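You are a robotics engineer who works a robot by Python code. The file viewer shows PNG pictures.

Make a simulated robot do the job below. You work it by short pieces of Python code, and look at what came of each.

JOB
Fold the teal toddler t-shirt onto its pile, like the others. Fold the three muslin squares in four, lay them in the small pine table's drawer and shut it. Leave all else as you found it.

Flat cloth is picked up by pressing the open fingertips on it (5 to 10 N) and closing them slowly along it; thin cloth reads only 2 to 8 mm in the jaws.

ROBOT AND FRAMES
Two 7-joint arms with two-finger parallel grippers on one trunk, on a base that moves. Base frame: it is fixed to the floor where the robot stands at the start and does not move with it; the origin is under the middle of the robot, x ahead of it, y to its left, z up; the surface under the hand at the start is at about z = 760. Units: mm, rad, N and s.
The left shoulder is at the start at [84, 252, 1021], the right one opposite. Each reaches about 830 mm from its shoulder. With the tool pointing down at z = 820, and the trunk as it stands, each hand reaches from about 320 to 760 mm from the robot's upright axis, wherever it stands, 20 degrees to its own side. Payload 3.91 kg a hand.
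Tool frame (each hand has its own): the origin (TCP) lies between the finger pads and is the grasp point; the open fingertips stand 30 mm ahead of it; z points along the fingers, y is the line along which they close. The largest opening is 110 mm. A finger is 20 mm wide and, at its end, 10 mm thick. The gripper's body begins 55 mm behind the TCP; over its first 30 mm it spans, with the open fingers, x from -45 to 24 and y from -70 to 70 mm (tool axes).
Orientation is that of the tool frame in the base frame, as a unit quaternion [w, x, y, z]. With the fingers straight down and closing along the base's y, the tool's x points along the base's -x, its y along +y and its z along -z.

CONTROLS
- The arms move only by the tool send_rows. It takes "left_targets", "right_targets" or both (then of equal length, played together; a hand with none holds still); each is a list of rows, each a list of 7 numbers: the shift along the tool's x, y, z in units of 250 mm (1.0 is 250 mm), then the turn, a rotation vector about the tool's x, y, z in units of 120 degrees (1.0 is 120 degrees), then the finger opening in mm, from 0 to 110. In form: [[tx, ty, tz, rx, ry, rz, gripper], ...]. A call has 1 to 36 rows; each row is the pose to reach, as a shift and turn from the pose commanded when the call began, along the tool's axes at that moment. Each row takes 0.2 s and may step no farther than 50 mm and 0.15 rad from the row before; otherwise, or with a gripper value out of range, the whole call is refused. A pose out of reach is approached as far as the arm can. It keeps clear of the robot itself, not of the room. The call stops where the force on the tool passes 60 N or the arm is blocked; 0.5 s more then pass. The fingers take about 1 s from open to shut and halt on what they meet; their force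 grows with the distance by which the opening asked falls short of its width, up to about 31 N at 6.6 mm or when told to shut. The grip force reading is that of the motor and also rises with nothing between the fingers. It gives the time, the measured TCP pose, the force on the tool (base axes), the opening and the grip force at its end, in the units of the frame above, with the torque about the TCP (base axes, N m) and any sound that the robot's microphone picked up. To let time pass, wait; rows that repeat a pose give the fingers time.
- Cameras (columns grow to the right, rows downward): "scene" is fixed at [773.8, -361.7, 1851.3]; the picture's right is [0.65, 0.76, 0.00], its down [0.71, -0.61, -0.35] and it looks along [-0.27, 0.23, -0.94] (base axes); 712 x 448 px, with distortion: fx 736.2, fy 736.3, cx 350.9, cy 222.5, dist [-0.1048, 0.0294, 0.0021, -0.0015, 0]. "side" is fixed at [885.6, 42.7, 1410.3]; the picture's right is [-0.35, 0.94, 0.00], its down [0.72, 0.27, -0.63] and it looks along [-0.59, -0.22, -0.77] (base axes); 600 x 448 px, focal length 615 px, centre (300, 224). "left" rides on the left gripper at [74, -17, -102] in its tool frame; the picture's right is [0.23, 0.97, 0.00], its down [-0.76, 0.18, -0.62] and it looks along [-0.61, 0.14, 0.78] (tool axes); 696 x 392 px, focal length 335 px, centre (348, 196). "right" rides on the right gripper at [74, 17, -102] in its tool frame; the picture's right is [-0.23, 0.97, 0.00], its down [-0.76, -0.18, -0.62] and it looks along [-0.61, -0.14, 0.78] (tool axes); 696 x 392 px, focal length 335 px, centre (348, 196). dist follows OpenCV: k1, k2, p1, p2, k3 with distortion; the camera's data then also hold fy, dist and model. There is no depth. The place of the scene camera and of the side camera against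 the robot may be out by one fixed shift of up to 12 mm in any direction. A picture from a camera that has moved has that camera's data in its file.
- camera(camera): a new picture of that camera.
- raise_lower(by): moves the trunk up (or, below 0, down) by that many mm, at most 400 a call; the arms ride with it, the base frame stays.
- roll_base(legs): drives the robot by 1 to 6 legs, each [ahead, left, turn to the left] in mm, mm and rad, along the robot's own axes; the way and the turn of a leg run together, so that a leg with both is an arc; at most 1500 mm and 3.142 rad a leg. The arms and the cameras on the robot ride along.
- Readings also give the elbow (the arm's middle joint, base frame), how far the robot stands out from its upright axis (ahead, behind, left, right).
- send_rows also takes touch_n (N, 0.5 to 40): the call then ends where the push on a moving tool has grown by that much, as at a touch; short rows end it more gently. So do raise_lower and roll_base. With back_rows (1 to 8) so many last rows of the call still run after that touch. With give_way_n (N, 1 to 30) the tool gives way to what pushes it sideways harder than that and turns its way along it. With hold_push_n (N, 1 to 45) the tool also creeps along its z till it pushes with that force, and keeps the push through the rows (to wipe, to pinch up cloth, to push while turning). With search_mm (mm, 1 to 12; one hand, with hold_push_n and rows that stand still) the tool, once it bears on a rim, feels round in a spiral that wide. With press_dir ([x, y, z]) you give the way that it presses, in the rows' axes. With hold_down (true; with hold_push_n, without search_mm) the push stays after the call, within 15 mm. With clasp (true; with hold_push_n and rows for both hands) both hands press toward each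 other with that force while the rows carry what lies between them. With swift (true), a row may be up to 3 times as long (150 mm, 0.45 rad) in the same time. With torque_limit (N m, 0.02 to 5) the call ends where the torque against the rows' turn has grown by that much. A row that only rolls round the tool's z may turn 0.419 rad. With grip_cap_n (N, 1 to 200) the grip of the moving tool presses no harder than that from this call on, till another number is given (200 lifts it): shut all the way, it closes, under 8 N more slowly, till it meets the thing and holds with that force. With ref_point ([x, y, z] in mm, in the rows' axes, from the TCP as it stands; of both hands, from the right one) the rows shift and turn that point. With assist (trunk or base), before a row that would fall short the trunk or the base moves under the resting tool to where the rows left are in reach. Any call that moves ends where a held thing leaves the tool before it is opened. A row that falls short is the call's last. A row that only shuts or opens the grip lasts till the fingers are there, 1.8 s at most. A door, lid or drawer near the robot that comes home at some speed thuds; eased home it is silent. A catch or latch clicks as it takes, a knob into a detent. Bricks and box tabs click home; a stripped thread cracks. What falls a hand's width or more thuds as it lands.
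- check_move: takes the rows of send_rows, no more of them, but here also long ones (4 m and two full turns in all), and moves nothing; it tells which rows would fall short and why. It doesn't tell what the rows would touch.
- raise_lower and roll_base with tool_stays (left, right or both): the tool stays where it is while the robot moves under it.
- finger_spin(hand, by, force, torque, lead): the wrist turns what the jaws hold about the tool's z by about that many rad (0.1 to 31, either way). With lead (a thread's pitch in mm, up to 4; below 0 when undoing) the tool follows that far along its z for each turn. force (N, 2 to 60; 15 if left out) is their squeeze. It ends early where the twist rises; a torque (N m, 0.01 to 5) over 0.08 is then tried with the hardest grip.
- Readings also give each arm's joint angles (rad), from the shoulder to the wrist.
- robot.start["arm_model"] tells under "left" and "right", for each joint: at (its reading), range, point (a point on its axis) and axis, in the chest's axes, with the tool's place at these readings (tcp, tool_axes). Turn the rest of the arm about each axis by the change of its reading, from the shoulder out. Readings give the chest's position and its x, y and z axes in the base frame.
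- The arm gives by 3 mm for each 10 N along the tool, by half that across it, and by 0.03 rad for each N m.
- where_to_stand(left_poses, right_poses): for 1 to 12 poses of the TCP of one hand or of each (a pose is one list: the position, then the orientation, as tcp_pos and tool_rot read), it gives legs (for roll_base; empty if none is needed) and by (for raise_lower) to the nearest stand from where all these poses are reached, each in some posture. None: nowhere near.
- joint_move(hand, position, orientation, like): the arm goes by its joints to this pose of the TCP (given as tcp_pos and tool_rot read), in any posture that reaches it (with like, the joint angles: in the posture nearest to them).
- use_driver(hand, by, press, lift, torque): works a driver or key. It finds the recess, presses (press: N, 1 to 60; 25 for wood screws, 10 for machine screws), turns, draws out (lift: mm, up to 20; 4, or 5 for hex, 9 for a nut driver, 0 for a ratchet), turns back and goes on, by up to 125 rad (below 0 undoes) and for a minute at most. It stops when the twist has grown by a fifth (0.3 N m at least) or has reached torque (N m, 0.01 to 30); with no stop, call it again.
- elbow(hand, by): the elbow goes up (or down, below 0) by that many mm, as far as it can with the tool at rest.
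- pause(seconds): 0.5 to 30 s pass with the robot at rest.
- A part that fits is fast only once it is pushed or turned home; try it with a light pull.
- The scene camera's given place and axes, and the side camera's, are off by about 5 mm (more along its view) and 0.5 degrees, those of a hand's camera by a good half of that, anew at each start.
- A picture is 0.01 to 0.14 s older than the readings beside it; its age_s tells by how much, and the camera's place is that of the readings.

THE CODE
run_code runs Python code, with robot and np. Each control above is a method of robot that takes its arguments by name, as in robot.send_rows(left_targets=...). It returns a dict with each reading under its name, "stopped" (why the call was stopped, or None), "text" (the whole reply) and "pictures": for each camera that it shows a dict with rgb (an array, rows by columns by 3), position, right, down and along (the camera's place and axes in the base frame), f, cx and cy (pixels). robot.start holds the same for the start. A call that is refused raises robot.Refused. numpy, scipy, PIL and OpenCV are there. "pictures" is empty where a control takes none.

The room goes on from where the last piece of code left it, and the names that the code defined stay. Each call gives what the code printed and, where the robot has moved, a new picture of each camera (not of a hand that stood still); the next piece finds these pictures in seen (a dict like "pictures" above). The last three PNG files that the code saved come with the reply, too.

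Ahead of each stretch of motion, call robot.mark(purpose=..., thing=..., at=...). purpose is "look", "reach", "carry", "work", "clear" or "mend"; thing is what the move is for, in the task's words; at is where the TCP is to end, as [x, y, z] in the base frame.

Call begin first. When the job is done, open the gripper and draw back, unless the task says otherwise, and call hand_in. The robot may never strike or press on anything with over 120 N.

Request:
begin()

```text
The code runs in /workdir/runs/start0.
time_s: 0.0
left_tcp_pos: [492.1, 89.4, 979.9]
left_tool_rot: [-0.002, -0.003, 1.0, -0.002]
left_contact_force: [0.0, 0.0, 0.0]
left_torque: [0.0, 0.0, 0.0]
left_width: 110.0
left_grip_force: 0.0
left_joint angles: [2.508, 0.459, -1.548, 1.716, 1.897, -1.691, 1.285]
left_elbow: [378.1, 373.0, 1123.0]
right_tcp_pos: [434.7, -357.0, 969.3]
right_tool_rot: [-0.002, -0.002, 1.0, 0.0]
right_contact_force: [0.0, 0.0, 0.0]
right_torque: [0.0, 0.0, 0.0]
right_width: 110.0
right_grip_force: 0.1
right_joint angles: [0.222, 2.131, 0.539, 2.018, 2.08, -1.436, 0.661]
right_elbow: [179.0, -526.0, 1186.9]
trunk travel left (down, up): [-281.0, 234.0]
robot x, y, heading: [2.6, 2.9, 0.0]
stands out: [540.0, 320.0, 430.0, 610.0]
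chest position: [67.5, 0.2, 1031.9]
chest axes: [[0.8229, 0.0, -0.5682], [0.0, 1.0, 0.0], [0.5682, 0.0, 0.8229]]
at 0 s; pictures: scene, right, left, side
```

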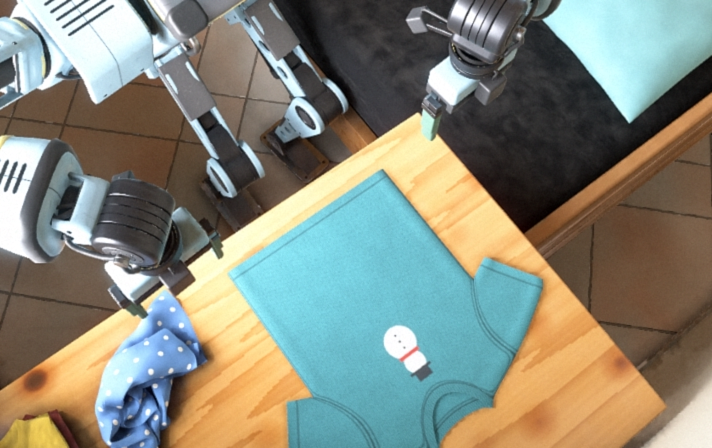

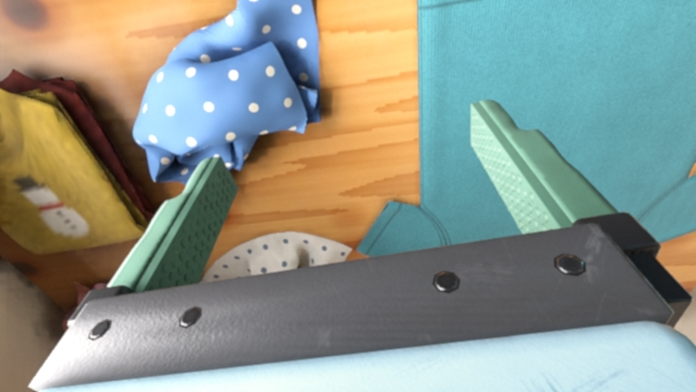

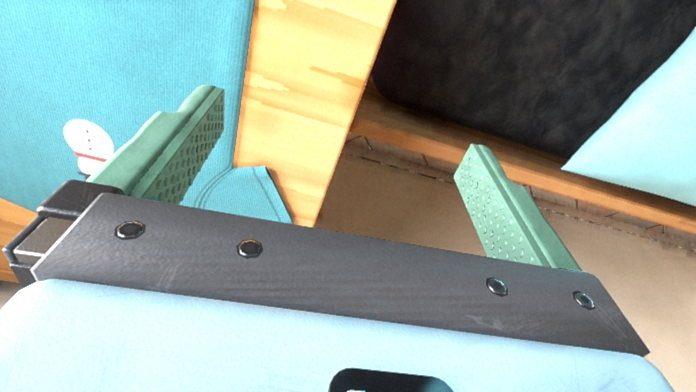

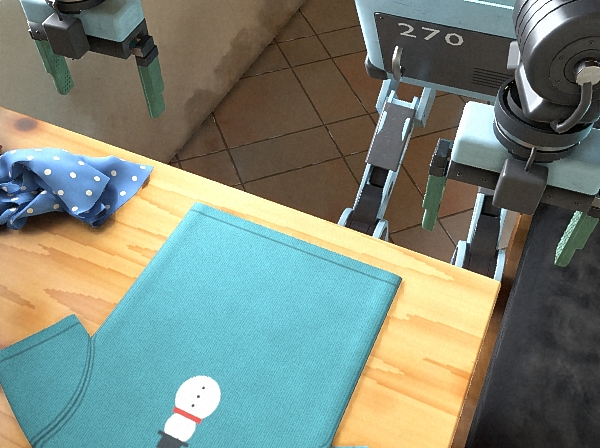

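```python
import json, os
from PIL import Image
print(robot.start.keys())
for k,v in robot.start.items():
    if k not in ('pictures',):
        print(k, ':', v)
for c,p in robot.start['pictures'].items():
    print(c, {k:(v if k!='rgb' else v.shape) for k,v in p.items()})
print(os.getcwd(), os.listdir('.'))
print([m for m in dir(robot) if not m.startswith('_')])
```

```text
dict_keys(['stopped', 'text', 'time_s', 'left_tcp_pos', 'left_tool_rot', 'left_contact_force', 'left_torque', 'left_width', 'left_grip_force', 'left_joint angles', 'left_elbow', 'right_tcp_pos', 'right_tool_rot', 'right_contact_force', 'right_torque', 'right_width', 'right_grip_force', 'right_joint angles', 'right_elbow', 'trunk travel left (down, up)', 'robot x, y, heading', 'stands out', 'chest position', 'chest axes', 'pictures', 'arm_model'])
stopped : None
text : time_s: 0.0
left_tcp_pos: [492.1, 89.4, 979.9]
left_tool_rot: [-0.002, -0.003, 1.0, -0.002]
left_contact_force: [0.0, 0.0, 0.0]
left_torque: [0.0, 0.0, 0.0]
left_width: 110.0
left_grip_force: 0.0
left_joint angles: [2.508, 0.459, -1.548, 1.716, 1.897, -1.691, 1.285]
left_elbow: [378.1, 373.0, 1123.0]
right_tcp_pos: [434.7, -357.0, 969.3]
right_tool_rot: [-0.002, -0.002, 1.0, 0.0]
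right_contact_force: [0.0, 0.0, 0.0]
right_torque: [0.0, 0.0, 0.0]
right_width: 110.0
right_grip_force: 0.1
right_joint angles: [0.222, 2.131, 0.539, 2.018, 2.08, -1.436, 0.661]
right_elbow: [179.0, -526.0, 1186.9]
trunk travel left (down, up): [-281.0, 234.0]
robot x, y, heading: [2.6, 2.9, 0.0]
stands out: [540.0, 320.0, 430.0, 610.0]
chest position: [67.5, 0.2, 1031.9]
chest axes: [[0.8229, 0.0, -0.5682], [0.0, 1.0, 0.0], [0.5682, 0.0, 0.8229]]
time_s : 0.0
left_tcp_pos : [492.1, 89.4, 979.9]
left_tool_rot : [-0.002, -0.003, 1.0, -0.002]
left_contact_force : [0.0, 0.0, 0.0]
left_torque : [0.0, 0.0, 0.0]
left_width : 110.0
left_grip_force : 0.0
left_joint angles : [2.508, 0.459, -1.548, 1.716, 1.897, -1.691, 1.285]
left_elbow : [378.1, 373.0, 1123.0]
right_tcp_pos : [434.7, -357.0, 969.3]
right_tool_rot : [-0.002, -0.002, 1.0, 0.0]
right_contact_force : [0.0, 0.0, 0.0]
right_torque : [0.0, 0.0, 0.0]
right_width : 110.0
right_grip_force : 0.1
right_joint angles : [0.222, 2.131, 0.539, 2.018, 2.08, -1.436, 0.661]
right_elbow : [179.0, -526.0, 1186.9]
trunk travel left (down, up) : [-281.0, 234.0]
robot x, y, heading : [2.6, 2.9, 0.0]
stands out : [540.0, 320.0, 430.0, 610.0]
chest position : [67.5, 0.2, 1031.9]
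chest axes : [[0.8229, 0.0, -0.5682], [0.0, 1.0, 0.0], [0.5682, 0.0, 0.8229]]
arm_model : {'left': {'at': [2.50751, 0.45955, -1.54828, 1.71514, 1.89682, -1.69053, 1.28386], 'range': [[-1.15192, 2.96706], [-0.40143, 2.56563], [-2.56563, 2.56563], [0.03491, 2.51327], [-2.86234, 2.86234], [-2.00713, 2.00713], [-3.00197, 3.00197]], 'point': [[20.0, 182.0, 0.0], [20.0, 252.0, 0.0], [73.0, 296.3, 72.1], [204.1, 372.8, 251.4], [237.2, 288.6, 300.3], [271.8, 90.1, 355.2], [302.8, 89.8, 309.8]], 'axis': [[0.0, -1.0, 0.0], [-0.8056, 0.0, 0.5925], [-0.531, -0.4436, -0.722], [0.8113, -0.0202, -0.5843], [-0.1657, 0.9505, -0.2629], [-0.7909, -0.2873, -0.5403], [-0.5651, 0.0041, 0.825]], 'slides': [False, False, False, False, False, False, False], 'tcp': [379.1, 89.3, 198.4], 'tool_axes': [[-0.8251, -0.0045, -0.565], [-0.0014, 1.0, -0.006], [0.5651, -0.0041, -0.825]]}, 'right': {'at': [0.22218, 2.13122, 0.53913, 2.01795, 2.07973, -1.43553, 0.662], 'range': [[-1.15192, 2.96706], [-0.40143, 2.56563], [-2.56563, 2.56563], [0.03491, 2.51327], [-2.86234, 2.86234], [-2.00713, 2.00713], [-3.00197, 3.00197]], 'point': [[20.0, -182.0, 0.0], [20.0, -252.0, 0.0], [8.3, -336.6, 51.8], [3.3, -525.7, 190.9], [80.4, -484.9, 245.2], [230.6, -357.0, 313.9], [261.7, -357.0, 268.6]], 'axis': [[0.0, -1.0, 0.0], [-0.9754, 0.0, -0.2203], [-0.1171, -0.8471, 0.5184], [-0.661, 0.4561, 0.5959], [0.719, 0.6123, 0.3289], [0.5098, -0.7862, 0.3494], [0.5651, -0.0003, -0.825]], 'slides': [False, False, False, False, False, False, False], 'tcp': [337.9, -357.0, 157.2], 'tool_axes': [[-0.825, -0.0042, -0.5651], [-0.0033, 1.0, -0.0026], [0.5651, -0.0003, -0.825]]}}
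scene {'position': array([ 773.8, -361.7, 1851.3]), 'right': array([0.6503, 0.7597, 0.    ]), 'down': array([ 0.7115, -0.6091, -0.3504]), 'along': array([-0.2662,  0.2279, -0.9366]), 'f': 736.2, 'cx': 350.9, 'cy': 222.5, 'fy': 736.3, 'dist': array([-0.1048,  0.0294,  0.0021, -0.0015,  0.    ]), 'model': 'radial', 'age_s': 0.067, 'rgb': (448, 712, 3)}
right {'position': array([ 361.2, -340.9, 1071.7]), 'right': array([ 0.2227,  0.9749, -0.001 ]), 'down': array([ 0.7644, -0.174 ,  0.6209]), 'along': array([ 0.6052, -0.139 , -0.7839]), 'f': 335.2, 'cx': 348.0, 'cy': 196.0, 'age_s': 0.043, 'rgb': (392, 696, 3)}
left {'position': array([ 419.1,   71.9, 1083.5]), 'right': array([-0.232 ,  0.9727, -0.0033]), 'down': array([0.7626, 0.184 , 0.6201]), 'along': array([ 0.6038,  0.1414, -0.7845]), 'f': 335.2, 'cx': 348.0, 'cy': 196.0, 'age_s': 0.018, 'rgb': (392, 696, 3)}
side {'position': array([ 885.6,   42.7, 1410.3]), 'right': array([-0.3494,  0.937 ,  0.    ]), 'down': array([ 0.7245,  0.2702, -0.6341]), 'along': array([-0.5941, -0.2215, -0.7733]), 'f': 615.4, 'cx': 300.0, 'cy': 224.0, 'age_s': 0.057, 'rgb': (448, 600, 3)}
/workdir/runs/start0 ['now.json', '.link', '.new', '.mark', '.shown', 'printed.txt', 'pics']
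['Refused', 'start']
at 0 s; pictures: none, as the robot has not moved
```

```python
import cv2
from scipy.spatial.transform import Rotation as Rot
def cam_R(p): return np.stack([p['right'],p['down'],p['along']],0)
def cam_K(p): return np.array([[p['f'],0,p['cx']],[0,p.get('fy',p['f']),p['cy']],[0,0,1]],float)
def cam_d(p): return np.array(p['dist'],float) if p.get('dist') is not None else np.zeros(5)
def proj(p,P):
    P=np.asarray(P,float).reshape(-1,3)
    C=(P-p['position'])@cam_R(p).T
    x=C[:,0]/C[:,2]; y=C[:,1]/C[:,2]
    k1,k2,p1,p2,k3=cam_d(p)
    r2=x*x+y*y; s=1+k1*r2+k2*r2**2+k3*r2**3
    xd=x*s+2*p1*x*y+p2*(r2+2*x*x); yd=y*s+p1*(r2+2*y*y)+2*p2*x*y
    uv=np.stack([xd*p['f']+p['cx'],yd*p.get('fy',p['f'])+p['cy']],1)
    uv[(C[:,2]<=1)|(r2>4)]=-1e4
    return uv
def ray(p,u,v):
    xy=cv2.undistortPoints(np.array([[[u,v]]],float),cam_K(p),cam_d(p)).ravel()
    d=cam_R(p).T@np.array([xy[0],xy[1],1.0]); return d/np.linalg.norm(d)
def onz(p,u,v,z=760.):
    d=ray(p,u,v); t=(z-p['position'][2])/d[2]; return p['position']+t*d
def tri(obs):
    A=np.zeros((3,3)); b=np.zeros(3)
    for p,u,v in obs:
        d=ray(p,u,v); M=np.eye(3)-np.outer(d,d); A+=M; b+=M@p['position']
    X=np.linalg.solve(A,b)
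    return X,[np.round(proj(p,X)[0]-[u,v],1) for p,u,v in obs]
def ortho(p,x0,x1,y0,y1,z=760.,s=1.0,grid=50,name=None):
    # up = +x, left = +y
    H=int((x1-x0)*s); W=int((y1-y0)*s)
    xs=x1-(np.arange(H)+.5)/s; ys=y1-(np.arange(W)+.5)/s
    X,Y=np.meshgrid(xs,ys,indexing='ij')
    uv=proj(p,np.stack([X.ravel(),Y.ravel(),np.full(X.size,z)],1)).reshape(H,W,2).astype(np.float32)
    im=cv2.remap(np.ascontiguousarray(p['rgb']),uv[...,0],uv[...,1],cv2.INTER_CUBIC)
    if grid:
        ov=im.copy()
        for x in np.arange(np.ceil(x0/grid)*grid,x1,grid):
            r=int((x1-x)*s); cv2.line(ov,(0,r),(W,r),(255,255,255),1)
        for y in np.arange(np.ceil(y0/grid)*grid,y1,grid):
            c=int((y1-y)*s); cv2.line(ov,(c,0),(c,H),(255,255,255),1)
        im=cv2.addWeighted(ov,.3,im,.7,0)
        for x in np.arange(np.ceil(x0/grid)*grid,x1,grid):
            r=int((x1-x)*s); cv2.putText(im,str(int(x)),(2,r-2),0,.4,(255,0,0),1)
        for y in np.arange(np.ceil(y0/grid)*grid,y1,grid):
            c=int((y1-y)*s); cv2.putText(im,str(int(y)),(c+2,12),0,.38,(255,0,0),1)
    if name: Image.fromarray(im).save(name)
    return im
def big(p,name,box=None,k=2,gamma=1.0):
    im=p['rgb']
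    if box: im=im[box[1]:box[3],box[0]:box[2]]
    im=cv2.resize(np.ascontiguousarray(im),None,fx=k,fy=k,interpolation=cv2.INTER_CUBIC)
    if gamma!=1: im=(255*(im/255.)**gamma).astype(np.uint8)
    Image.fromarray(im).save(name)
S0=robot.start['pictures']
ortho(S0['scene'],150,1050,-950,350,name='a.png')
ortho(S0['right'],250,1050,-1150,50,name='b.png')
big(S0['right'],'c.png',k=2)
```

```text
at 0 s; pictures: a.png, b.png, c.png
```

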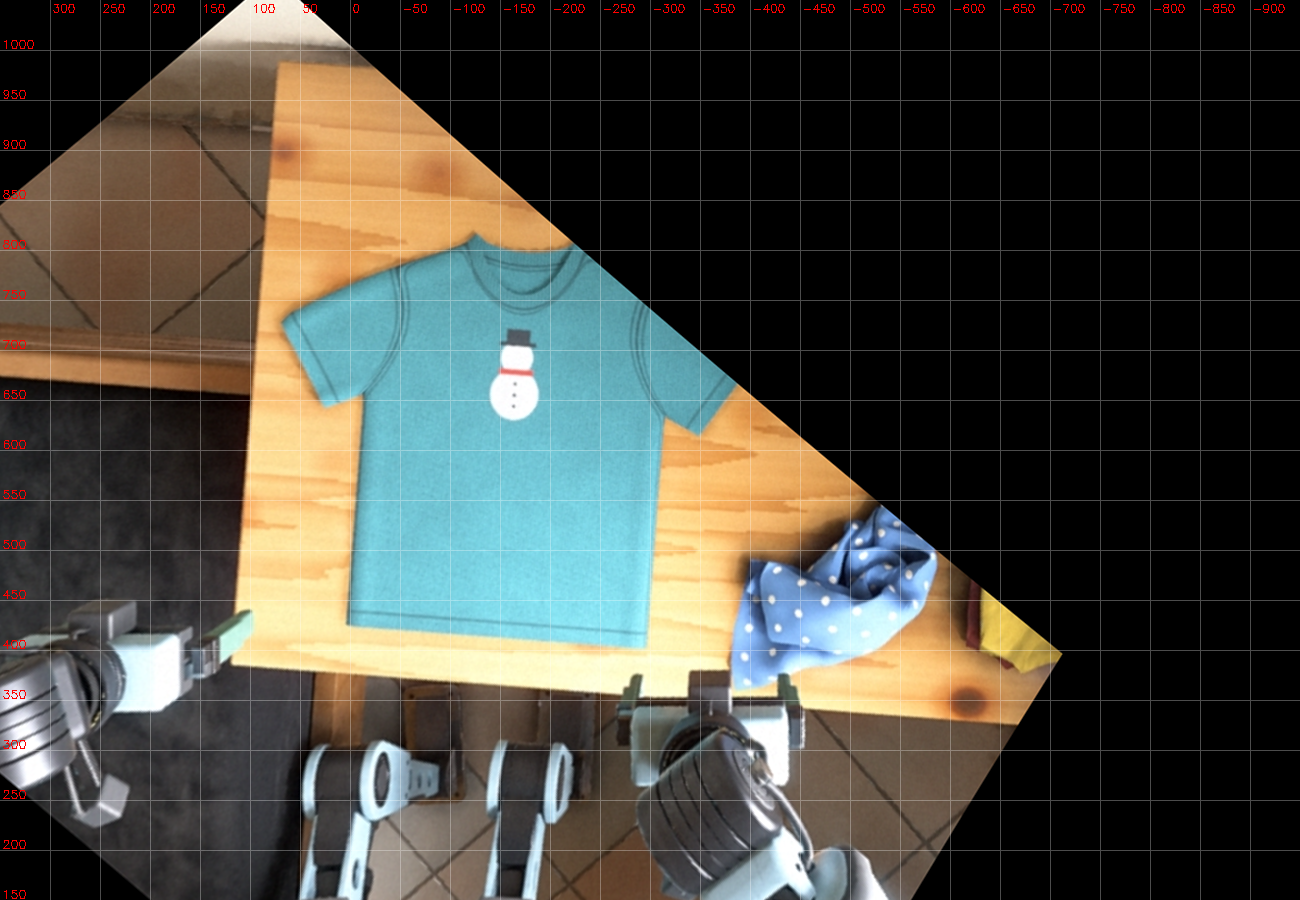

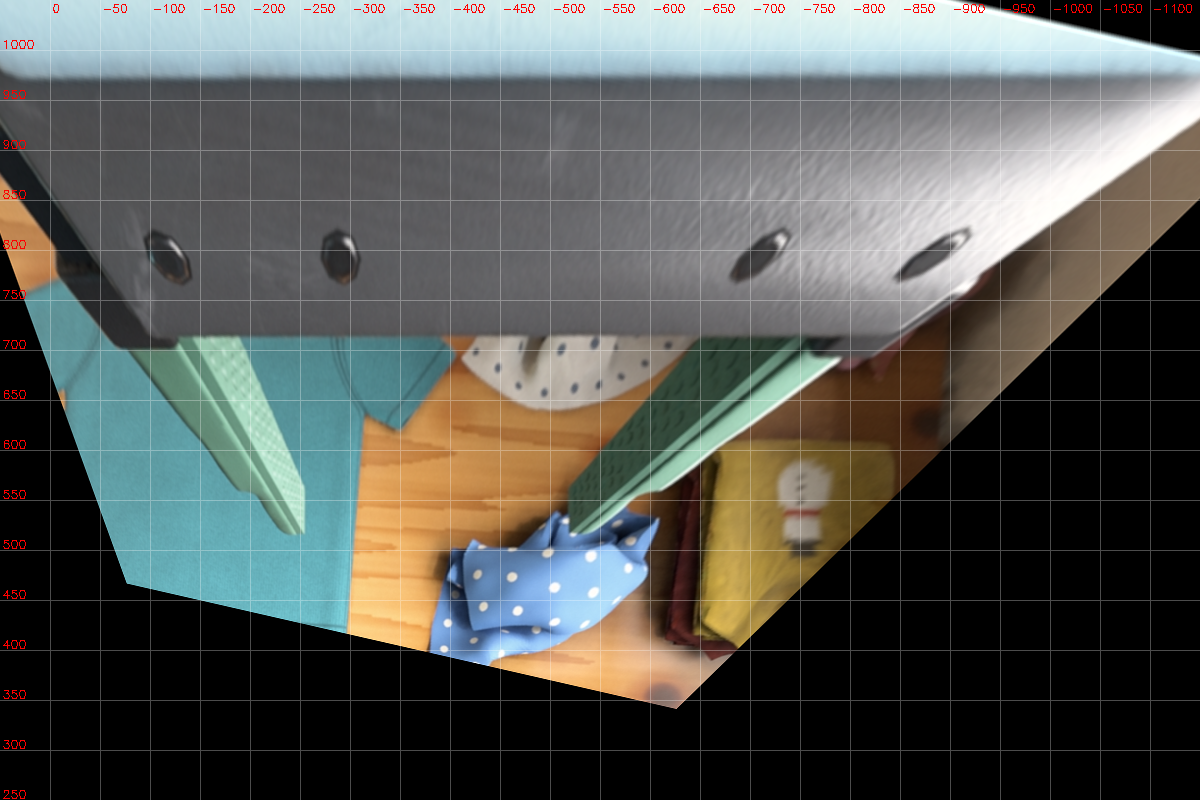

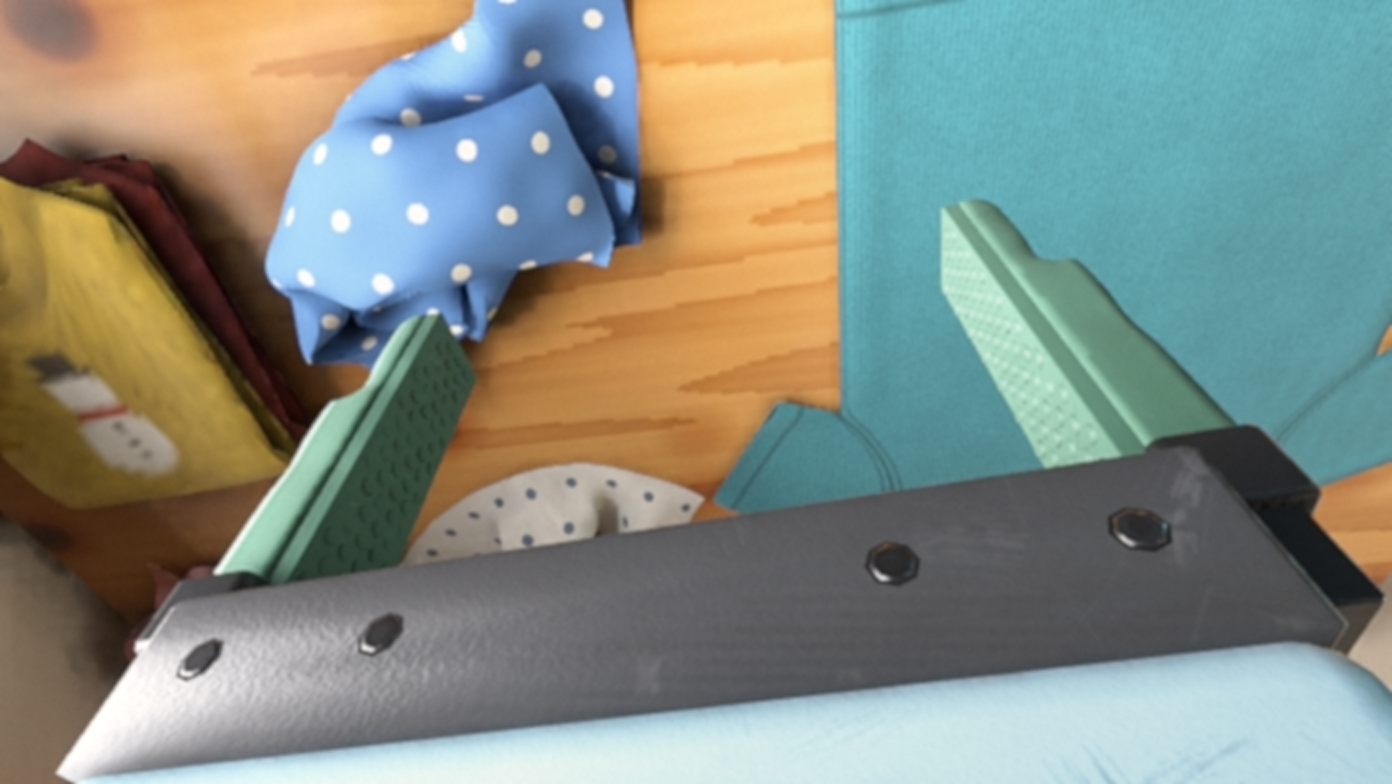

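```python
import time
sd=S0['side']; sc=S0['scene']
for uv in [(172,160),(240,80),(303,5)]:
    print('wall base',onz(sd,*uv,0).round())
for nm,a,b in [('hemL',(384,169),(402,278)),('hemR',(229,273),(196,203)),('table corner',(419,112),(501,282)),('pitR',(313,397),(93,337)),('sleeveR',(288,402),(75,314))]:
    X,e=tri([(sc,*a),(sd,*b)]); print(nm,X.round(),e, onz(sc,*a).round(), onz(sd,*b).round())
big(sd,'a.png',k=2,gamma=.7)
big(sc,'b.png',k=2,gamma=.7)
big(S0['left'],'c.png',k=2,gamma=.8)
```

```text
wall base [-304. -844.    0.]
wall base [-761. -806.   -0.]
wall base [-1313.  -764.     0.]
hemL [426.   8. 759.] [array([ 0.1, -1.6]), array([-1.7,  1.2])] [428.   5. 760.] [424.   9. 760.]
hemR [ 404. -293.  762.] [array([-0. , -0.7]), array([-0.6,  0.5])] [ 404. -294.  760.] [ 401. -294.  760.]
table corner [382. 127. 751.] [array([ 0.4, -1.9]), array([-2.2,  1.2])] [387. 120. 760.] [386. 129. 760.]
pitR [ 634. -315.  757.] [array([-0. , -0.2]), array([-0.1,  0.2])] [ 634. -315.  760.] [ 635. -313.  760.]
sleeveR [ 617. -348.  766.] [array([0.1, 0.1]), array([ 0.2, -0.1])] [ 616. -347.  760.] [ 615. -351.  760.]
at 0 s; pictures: a.png, b.png, c.png
```

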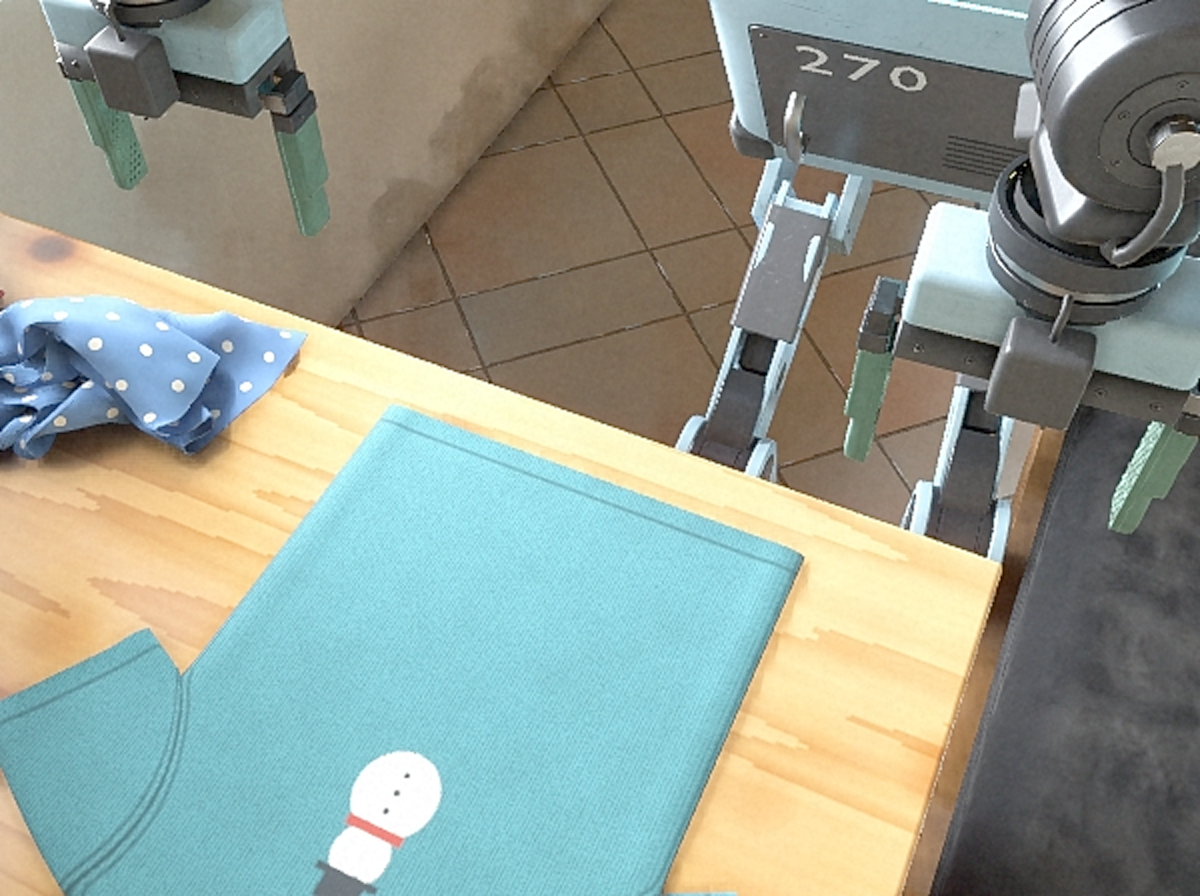

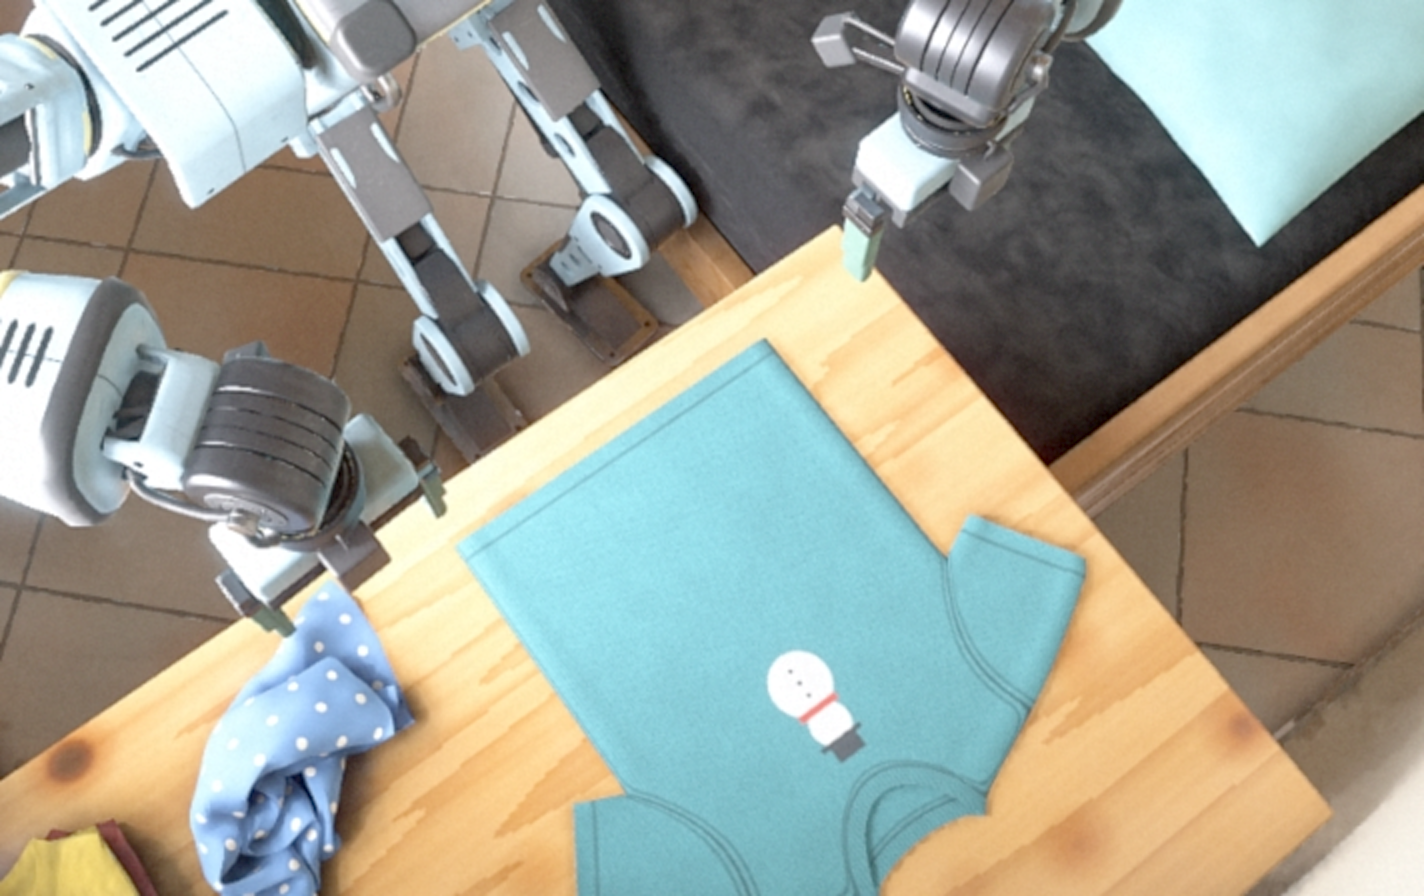

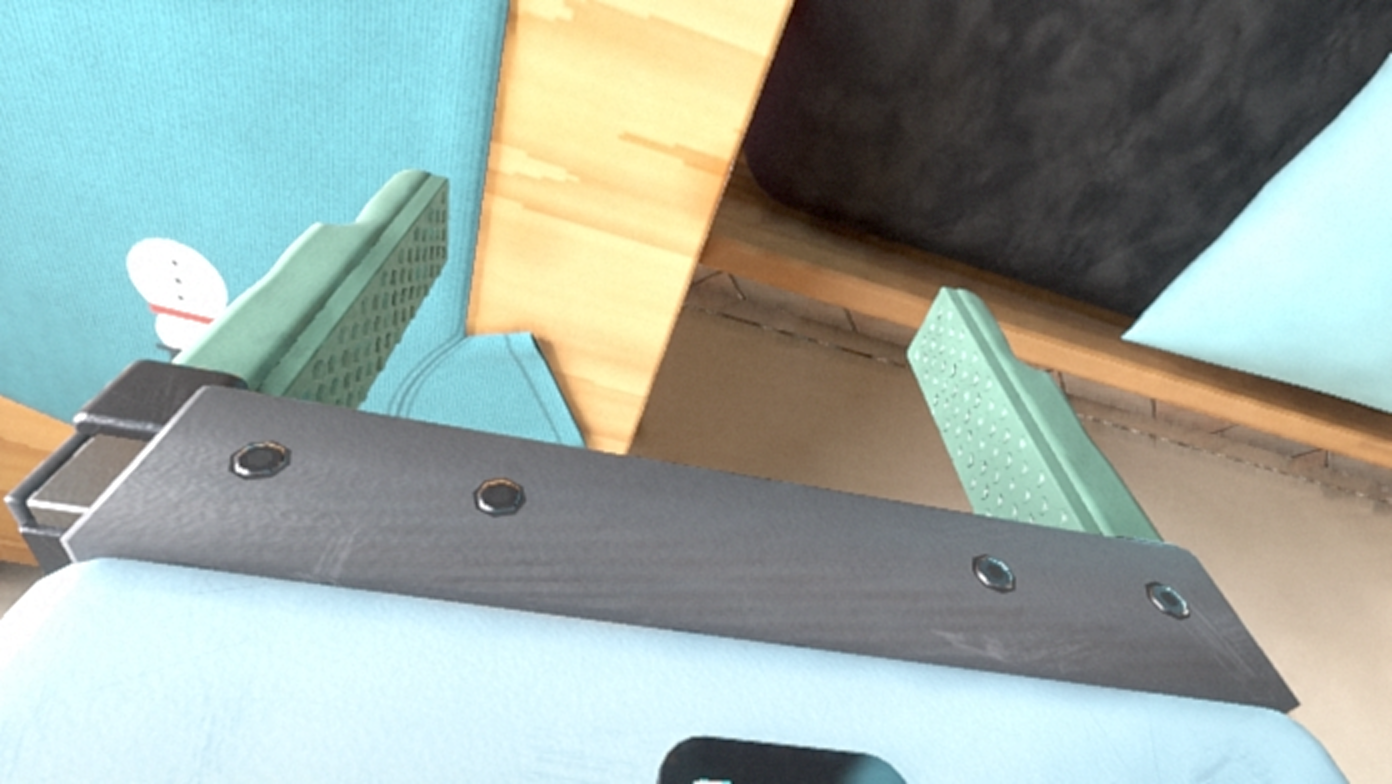

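```python
from scipy.spatial.transform import Slerp
from scipy.interpolate import PchipInterpolator
ST=dict(robot.start)
def q2R(q): return Rot.from_quat([q[1],q[2],q[3],q[0]])
def R2q(R):
    q=R.as_quat(); return [float(q[3]),float(q[0]),float(q[1]),float(q[2])]
D0=q2R([0,0,1,0])
def down(yaw=0.,pitch=0.,roll=0.):
    # yaw about z (deg); pitch>0: fingers point forward (along yawed x); roll>0: fingers point to yawed +y
    return Rot.from_euler('z',yaw,degrees=True)*Rot.from_euler('y',-pitch,degrees=True)*Rot.from_euler('x',roll,degrees=True)*D0
def lean(R,dirxy,deg):
    # lean the fingers toward the horizontal direction dirxy
    d=np.array([dirxy[0],dirxy[1],0.]); d/=np.linalg.norm(d)
    return Rot.from_rotvec(np.cross([0,0,-1.],d)*np.radians(deg))*R
GR={'left':110.,'right':110.}
CMD={}
def meas(h): return np.array(ST[h+'_tcp_pos'],float), q2R(ST[h+'_tool_rot'])
def pose(h):
    return CMD[h] if h in CMD else meas(h)
def show(r=None,hands=('left','right')):
    r=r or ST
    print('t',r.get('time_s'),'stopped:',r.get('stopped'),'base',r.get('robot x, y, heading'),'out',r.get('stands out'),'chest',r.get('chest position'))
    for h in hands:
        print(' ',h,'pos',r[h+'_tcp_pos'],'z',q2R(r[h+'_tool_rot']).apply([0,0,1]).round(2),'y',q2R(r[h+'_tool_rot']).apply([0,1,0]).round(2),'F',r[h+'_contact_force'],'w',r[h+'_width'],'g',r[h+'_grip_force'],'elb',r[h+'_elbow'],'q',np.round(r[h+'_joint angles'],2).tolist())
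    ex=[l for l in r['text'].split('\n') if not any(l.startswith(k) for k in ('left_','right_','time_s','trunk travel','robot x','stands out','chest '))]
    if ex: print('  ',' | '.join(ex))
def upd(r):
    ST.update(r); ST['text']=r['text']; return r
def to_rows(h,poses):
    p0,R0=pose(h); rows=[]
    for p,R,g in poses:
        t=R0.inv().apply(np.asarray(p,float)-p0)/250.
        rv=(R0.inv()*R).as_rotvec()/np.radians(120)
        rows.append([float(x) for x in (*t,*rv,np.clip(g,0,110))])
    return rows
def plan(W,step=40.,rstep=.13,n=None,ease=True):
    # W: {hand:[(pos,Rot,grip),...]} same count per hand -> {hand:[poses]} smooth, synchronised
    hs=list(W); K=len(W[hs[0]]); full={}
    for h in hs:
        p0,R0=pose(h); L=[(p0,R0,GR[h])]
        for w in W[h]:
            p,R,g=(list(w)+[None,None])[:3]
            L.append((np.array(p,float) if p is not None else L[-1][0],R if R is not None else L[-1][1],g if g is not None else L[-1][2]))
        full[h]=L
    seg=[max(max(np.linalg.norm(full[h][i+1][0]-full[h][i][0])/step,(full[h][i].__getitem__(1).inv()*full[h][i+1][1]).magnitude()/rstep,1e-2) for h in hs) for i in range(K)]
    T=np.r_[0,np.cumsum(seg)]
    N=n or max(1,int(np.ceil(T[-1]*(1.15 if ease else 1))))
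    while True:
        s=np.arange(1,N+1)/N
        if ease and N>3:
            v=np.minimum(1,np.minimum(np.arange(N)+1,N-np.arange(N))/2.); s=np.cumsum(v)/v.sum()
        tt=np.clip(s*T[-1],0,T[-1]); out={}; ok=True
        for h in hs:
            P=np.array([x[0] for x in full[h]]); G=[x[2] for x in full[h]]
            pp=PchipInterpolator(T,P)(tt) if K>1 else P[0]+np.outer(tt/T[-1],P[1]-P[0])
            RR=Slerp(T,Rot.concatenate([x[1] for x in full[h]]))(tt)
            gg=np.interp(tt,T,G)
            out[h]=[(pp[i],RR[i],gg[i]) for i in range(N)]
            prev=full[h][0]
            for o in out[h]:
                if np.linalg.norm(o[0]-prev[0])>min(49,step*1.22) or (prev[1].inv()*o[1]).magnitude()>.147: ok=False
                prev=o
        if ok: return out
        N+=1
def check(PP):
    kw={}
    for h in PP:
        L=PP[h]
        if len(L)>36: L=[L[i] for i in np.linspace(0,len(L)-1,36).round().astype(int)]
        kw[h+'_targets']=to_rows(h,L)
    r=robot.check_move(**kw); return r['text']
def run(PP,quiet=False,**kw):
    hs=list(PP); N=len(PP[hs[0]]); i=0
    while i<N:
        j=min(N,i+36)
        r=robot.send_rows(**{h+'_targets':to_rows(h,PP[h][i:j]) for h in hs},**kw); upd(r)
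        for h in hs:
            p,R,g=PP[h][j-1]; GR[h]=float(g); pm,Rm=meas(h)
            if r['stopped'] is None and not any(k in kw for k in('hold_push_n','give_way_n','touch_n','assist')) and np.linalg.norm(pm-p)<4 and (Rm.inv()*R).magnitude()<.03: CMD[h]=(np.array(p,float),R)
            else: CMD.pop(h,None)
        if r['stopped']: break
        i=j
    if not quiet: show(r,hs)
    return r
def go(W,step=40.,rstep=.13,n=None,ease=True,quiet=False,**kw):
    return run(plan(W,step,rstep,n,ease),quiet=quiet,**kw)
def pics(*names):
    return {c:robot.camera(camera=c)['pictures'][c] for c in names}
print('knee R',tri([(sc,235,170),(sd,365,228)]))
print('knee L',tri([(sc,318,108),(sd,479,262)]))
PP=plan({'right':[([470,-590,1130],down(-8,-5),110)]})
print(len(PP['right'])); print(check(PP))
```

```text
knee R (array([ 110.77393575, -116.68276473,  433.70471769]), [array([ 0.6, -5.9]), array([-5.3,  3.3])])
knee L (array([108.67563811, 115.46916001, 427.14785338]), [array([ 1.2, -5.4]), array([-5.6,  2.9])])
9
every row is in reach
at 0 s; pictures: scene, side
```

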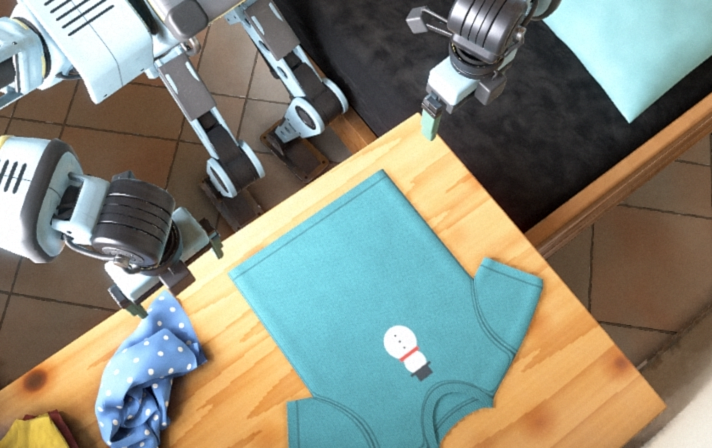

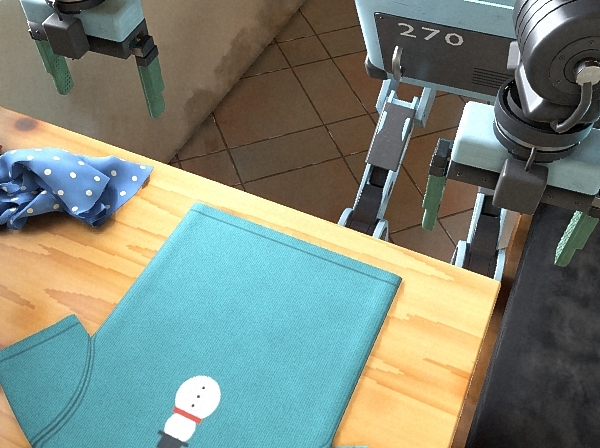

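```python
def handcam(h,p,R):
    c=S0[h]; p0=np.array(robot.start[h+'_tcp_pos']); R0=q2R(robot.start[h+'_tool_rot'])
    M=R*R0.inv()
    return dict(position=np.array(p)+M.apply(c['position']-p0),right=M.apply(c['right']),down=M.apply(c['down']),along=M.apply(c['along']),f=c['f'],cx=c['cx'],cy=c['cy'],rgb=c['rgb'])
ims=[]
for p,R in [([470,-590,1130],down(-8,-5)),([440,-620,1150],down(-15,0)),([400,-640,1130],down(-12,3)),([480,-650,1150],down(-10,-5))]:
    c=handcam('right',p,R); im=c['rgb'].copy()
    for poly,col in [([(410,-620),(410,-840),(610,-840),(610,-620)],(255,255,0)),([(640,-410),(640,-650),(860,-650),(860,-410)],(255,255,255)),([(680,-700),(680,-900),(900,-900),(900,-700)],(255,0,255))]:
        uv=proj(c,[(x,y,770) for x,y in poly]).astype(np.int32); cv2.polylines(im,[uv],True,col,2)
    ims.append(im)
Image.fromarray(np.vstack([np.hstack(ims[:2]),np.hstack(ims[2:])])).save('a.png')
```

```text
at 0 s; pictures: a.png
```

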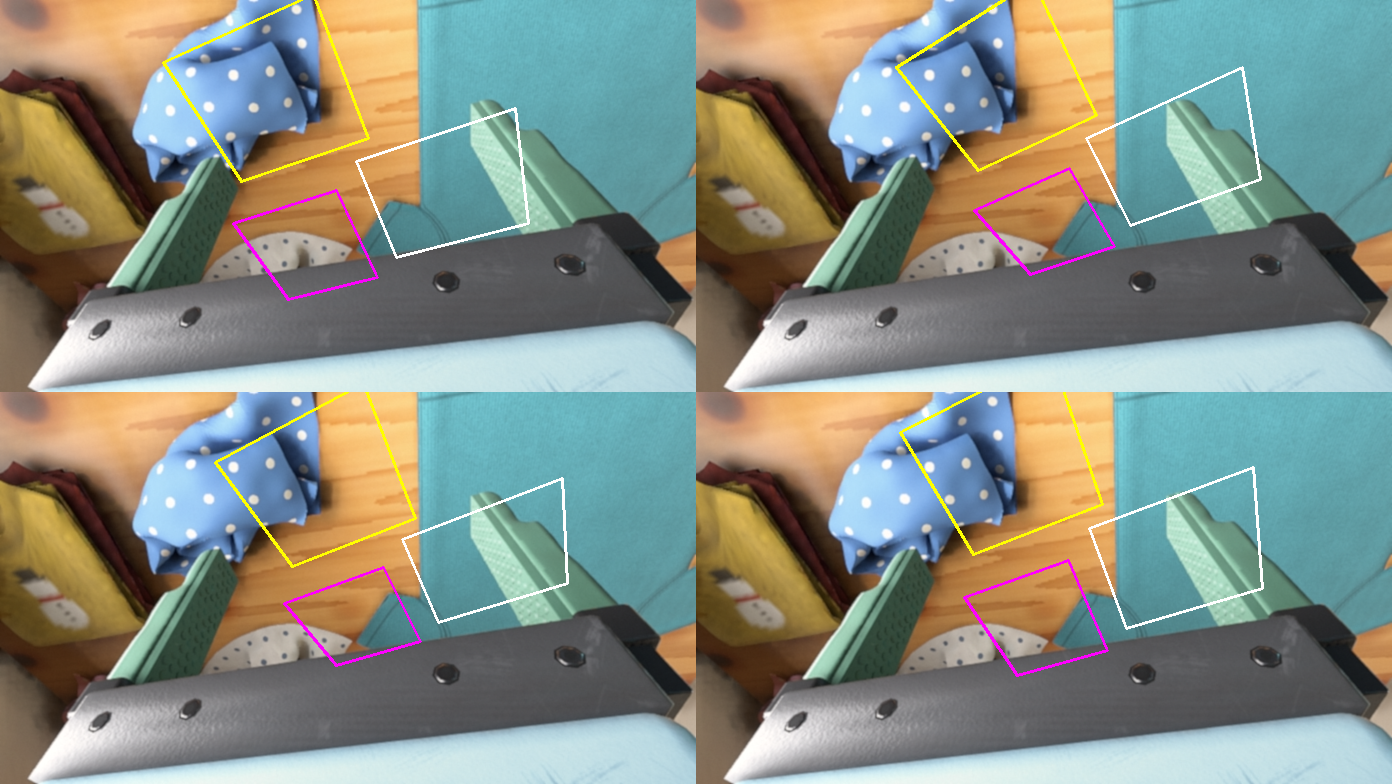

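```python
tgt=[440,-600,1170]
PP=plan({'right':[(tgt,down(-8,0),110)]})
print(check(PP))
robot.mark(purpose='look',thing='pile of folded t-shirts and the muslin squares',at=tgt)
t0=time.time(); r=run(PP); print(time.time()-t0, list(r['pictures']))
P1=pics('right')['right']
big(P1,'a.png',k=2,gamma=.8)
ortho(P1,300,1000,-1000,-300,s=1.4,name='b.png')
```

```text
every row is in reach
t 2.5 stopped: None base [2.6, 2.9, 0.0] out [540.0, 320.0, 430.0, 670.0] chest [67.5, 0.3, 1032.0]
  right pos [440.3, -599.1, 1170.1] z [-0.    0.01 -1.  ] y [0.14 0.99 0.01] F [0.3, 0.3, -0.1] w 110.0 g 0.1 elb [180.9, -491.1, 1233.2] q [0.3, 2.31, 0.34, 0.89, 2.19, -1.94, -0.17]
   right joints allow a turn about the tool's z of: [3.316, -2.793]
0.8134117126464844 []
at 2 s; pictures: scene, right, side, a.png, b.png
```

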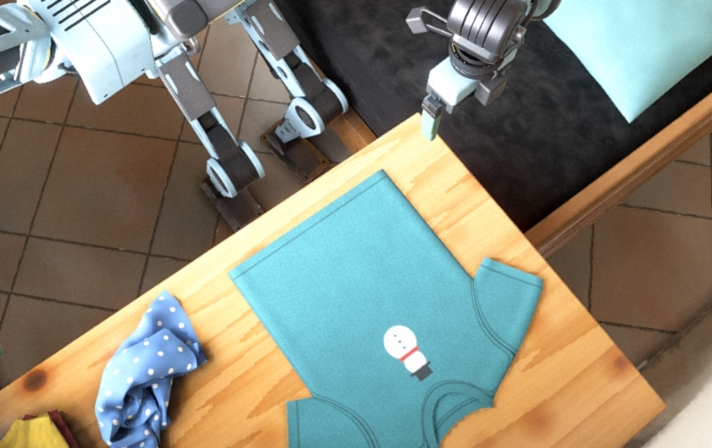

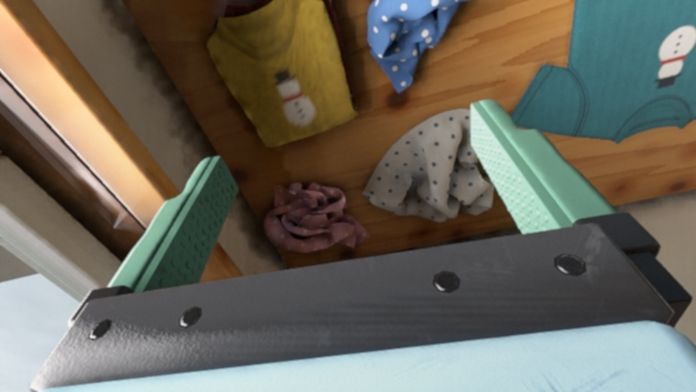

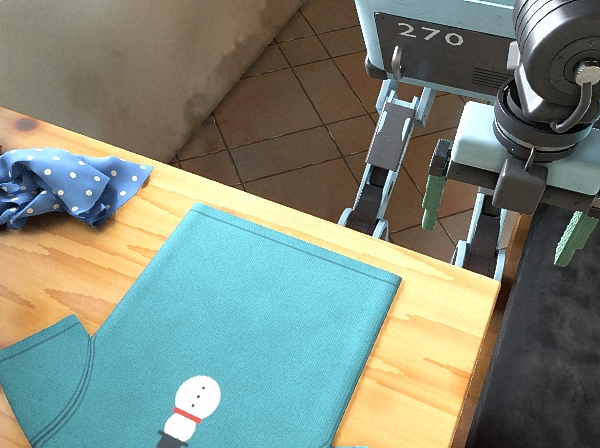

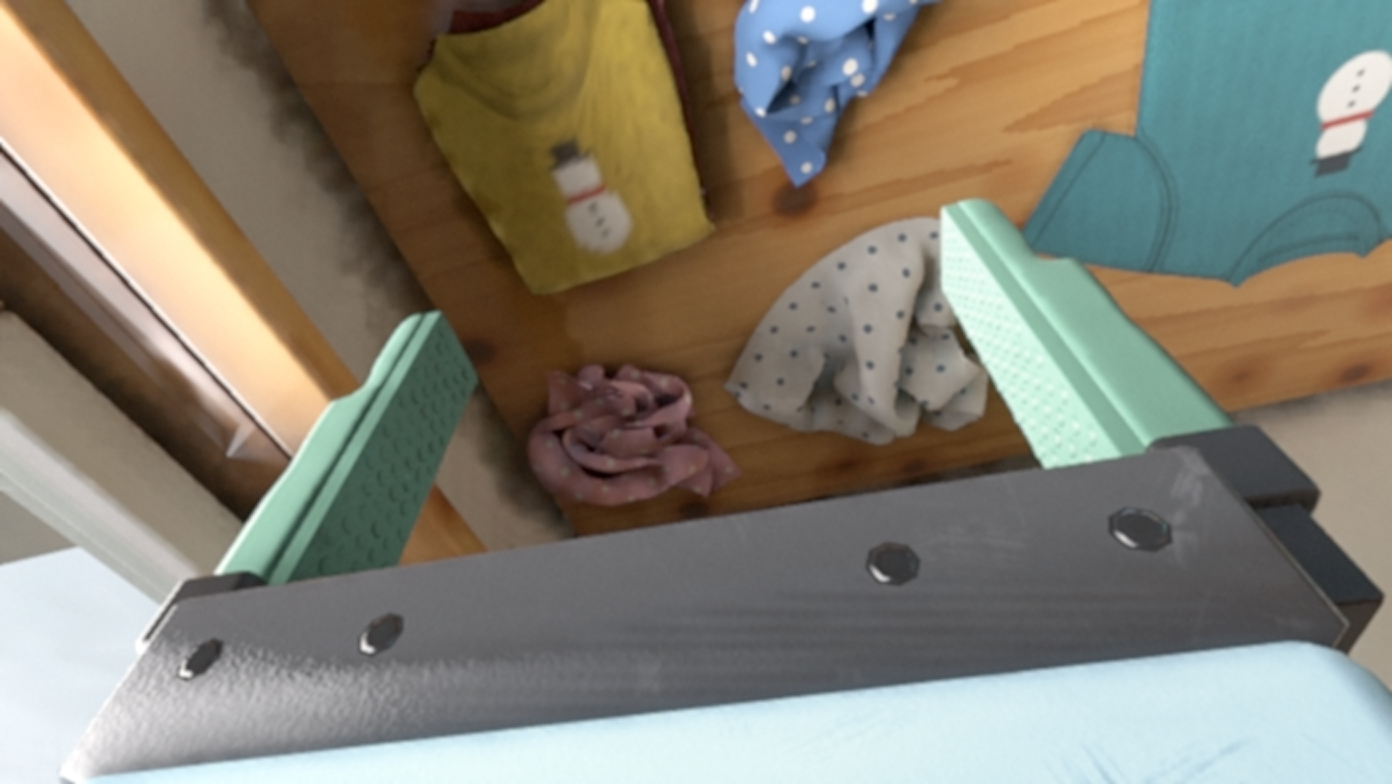

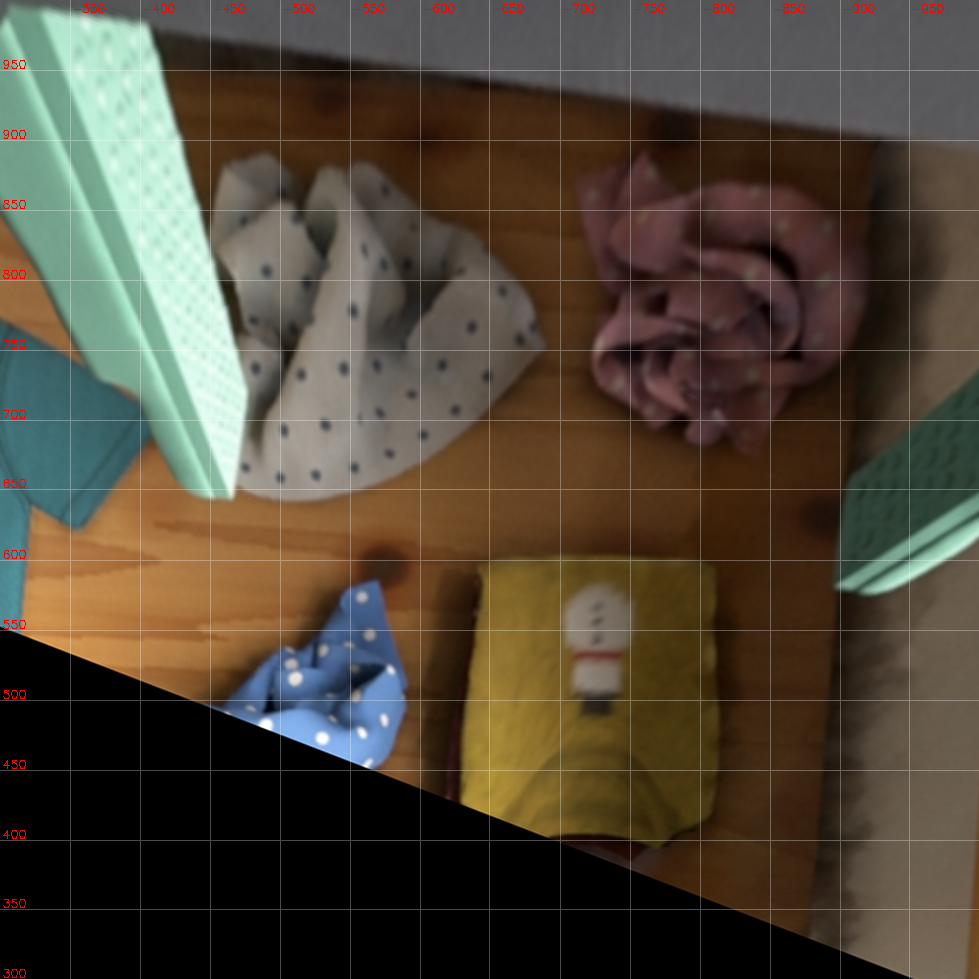

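```python
r0=S0['right']
for nm,a,b in [('farL',(296,470),(714,230)),('farR',(68,505),(535,294)),('scarf',(103,412),(585,194)),('hat',(52,362),(565,148))]:
    print(nm,tri([(r0,a[0]/2,a[1]/2),(P1,b[0]/2,b[1]/2)]))
a=ortho(P1,330,650,-860,-560,z=785,s=2.2); b=ortho(r0,330,650,-860,-560,z=785,s=2.2); c=ortho(seen['scene'],330,650,-860,-560,z=785,s=2.2)
Image.fromarray((255*(np.hstack([a,b,c])/255.)**.7).astype(np.uint8)).save('a.png')
ortho(seen['scene'],350,1000,-450,150,z=763,s=1.6,name='b.png')
```

```text
farL (array([ 586.22346681, -638.85271371,  785.74260199]), [array([-0.3, -0.4]), array([0.2, 0.3])])
farR (array([ 584.14205847, -797.2326665 ,  785.64981584]), [array([0.7, 0.8]), array([-0.5, -0.6])])
scarf (array([ 523.80458899, -719.9834986 ,  783.7898101 ]), [array([0.2, 0.2]), array([-0.1, -0.1])])
hat (array([ 487.30050328, -717.14726132,  786.02459043]), [array([0.2, 0.2]), array([-0.1, -0.1])])
at 2 s; pictures: a.png, b.png
```

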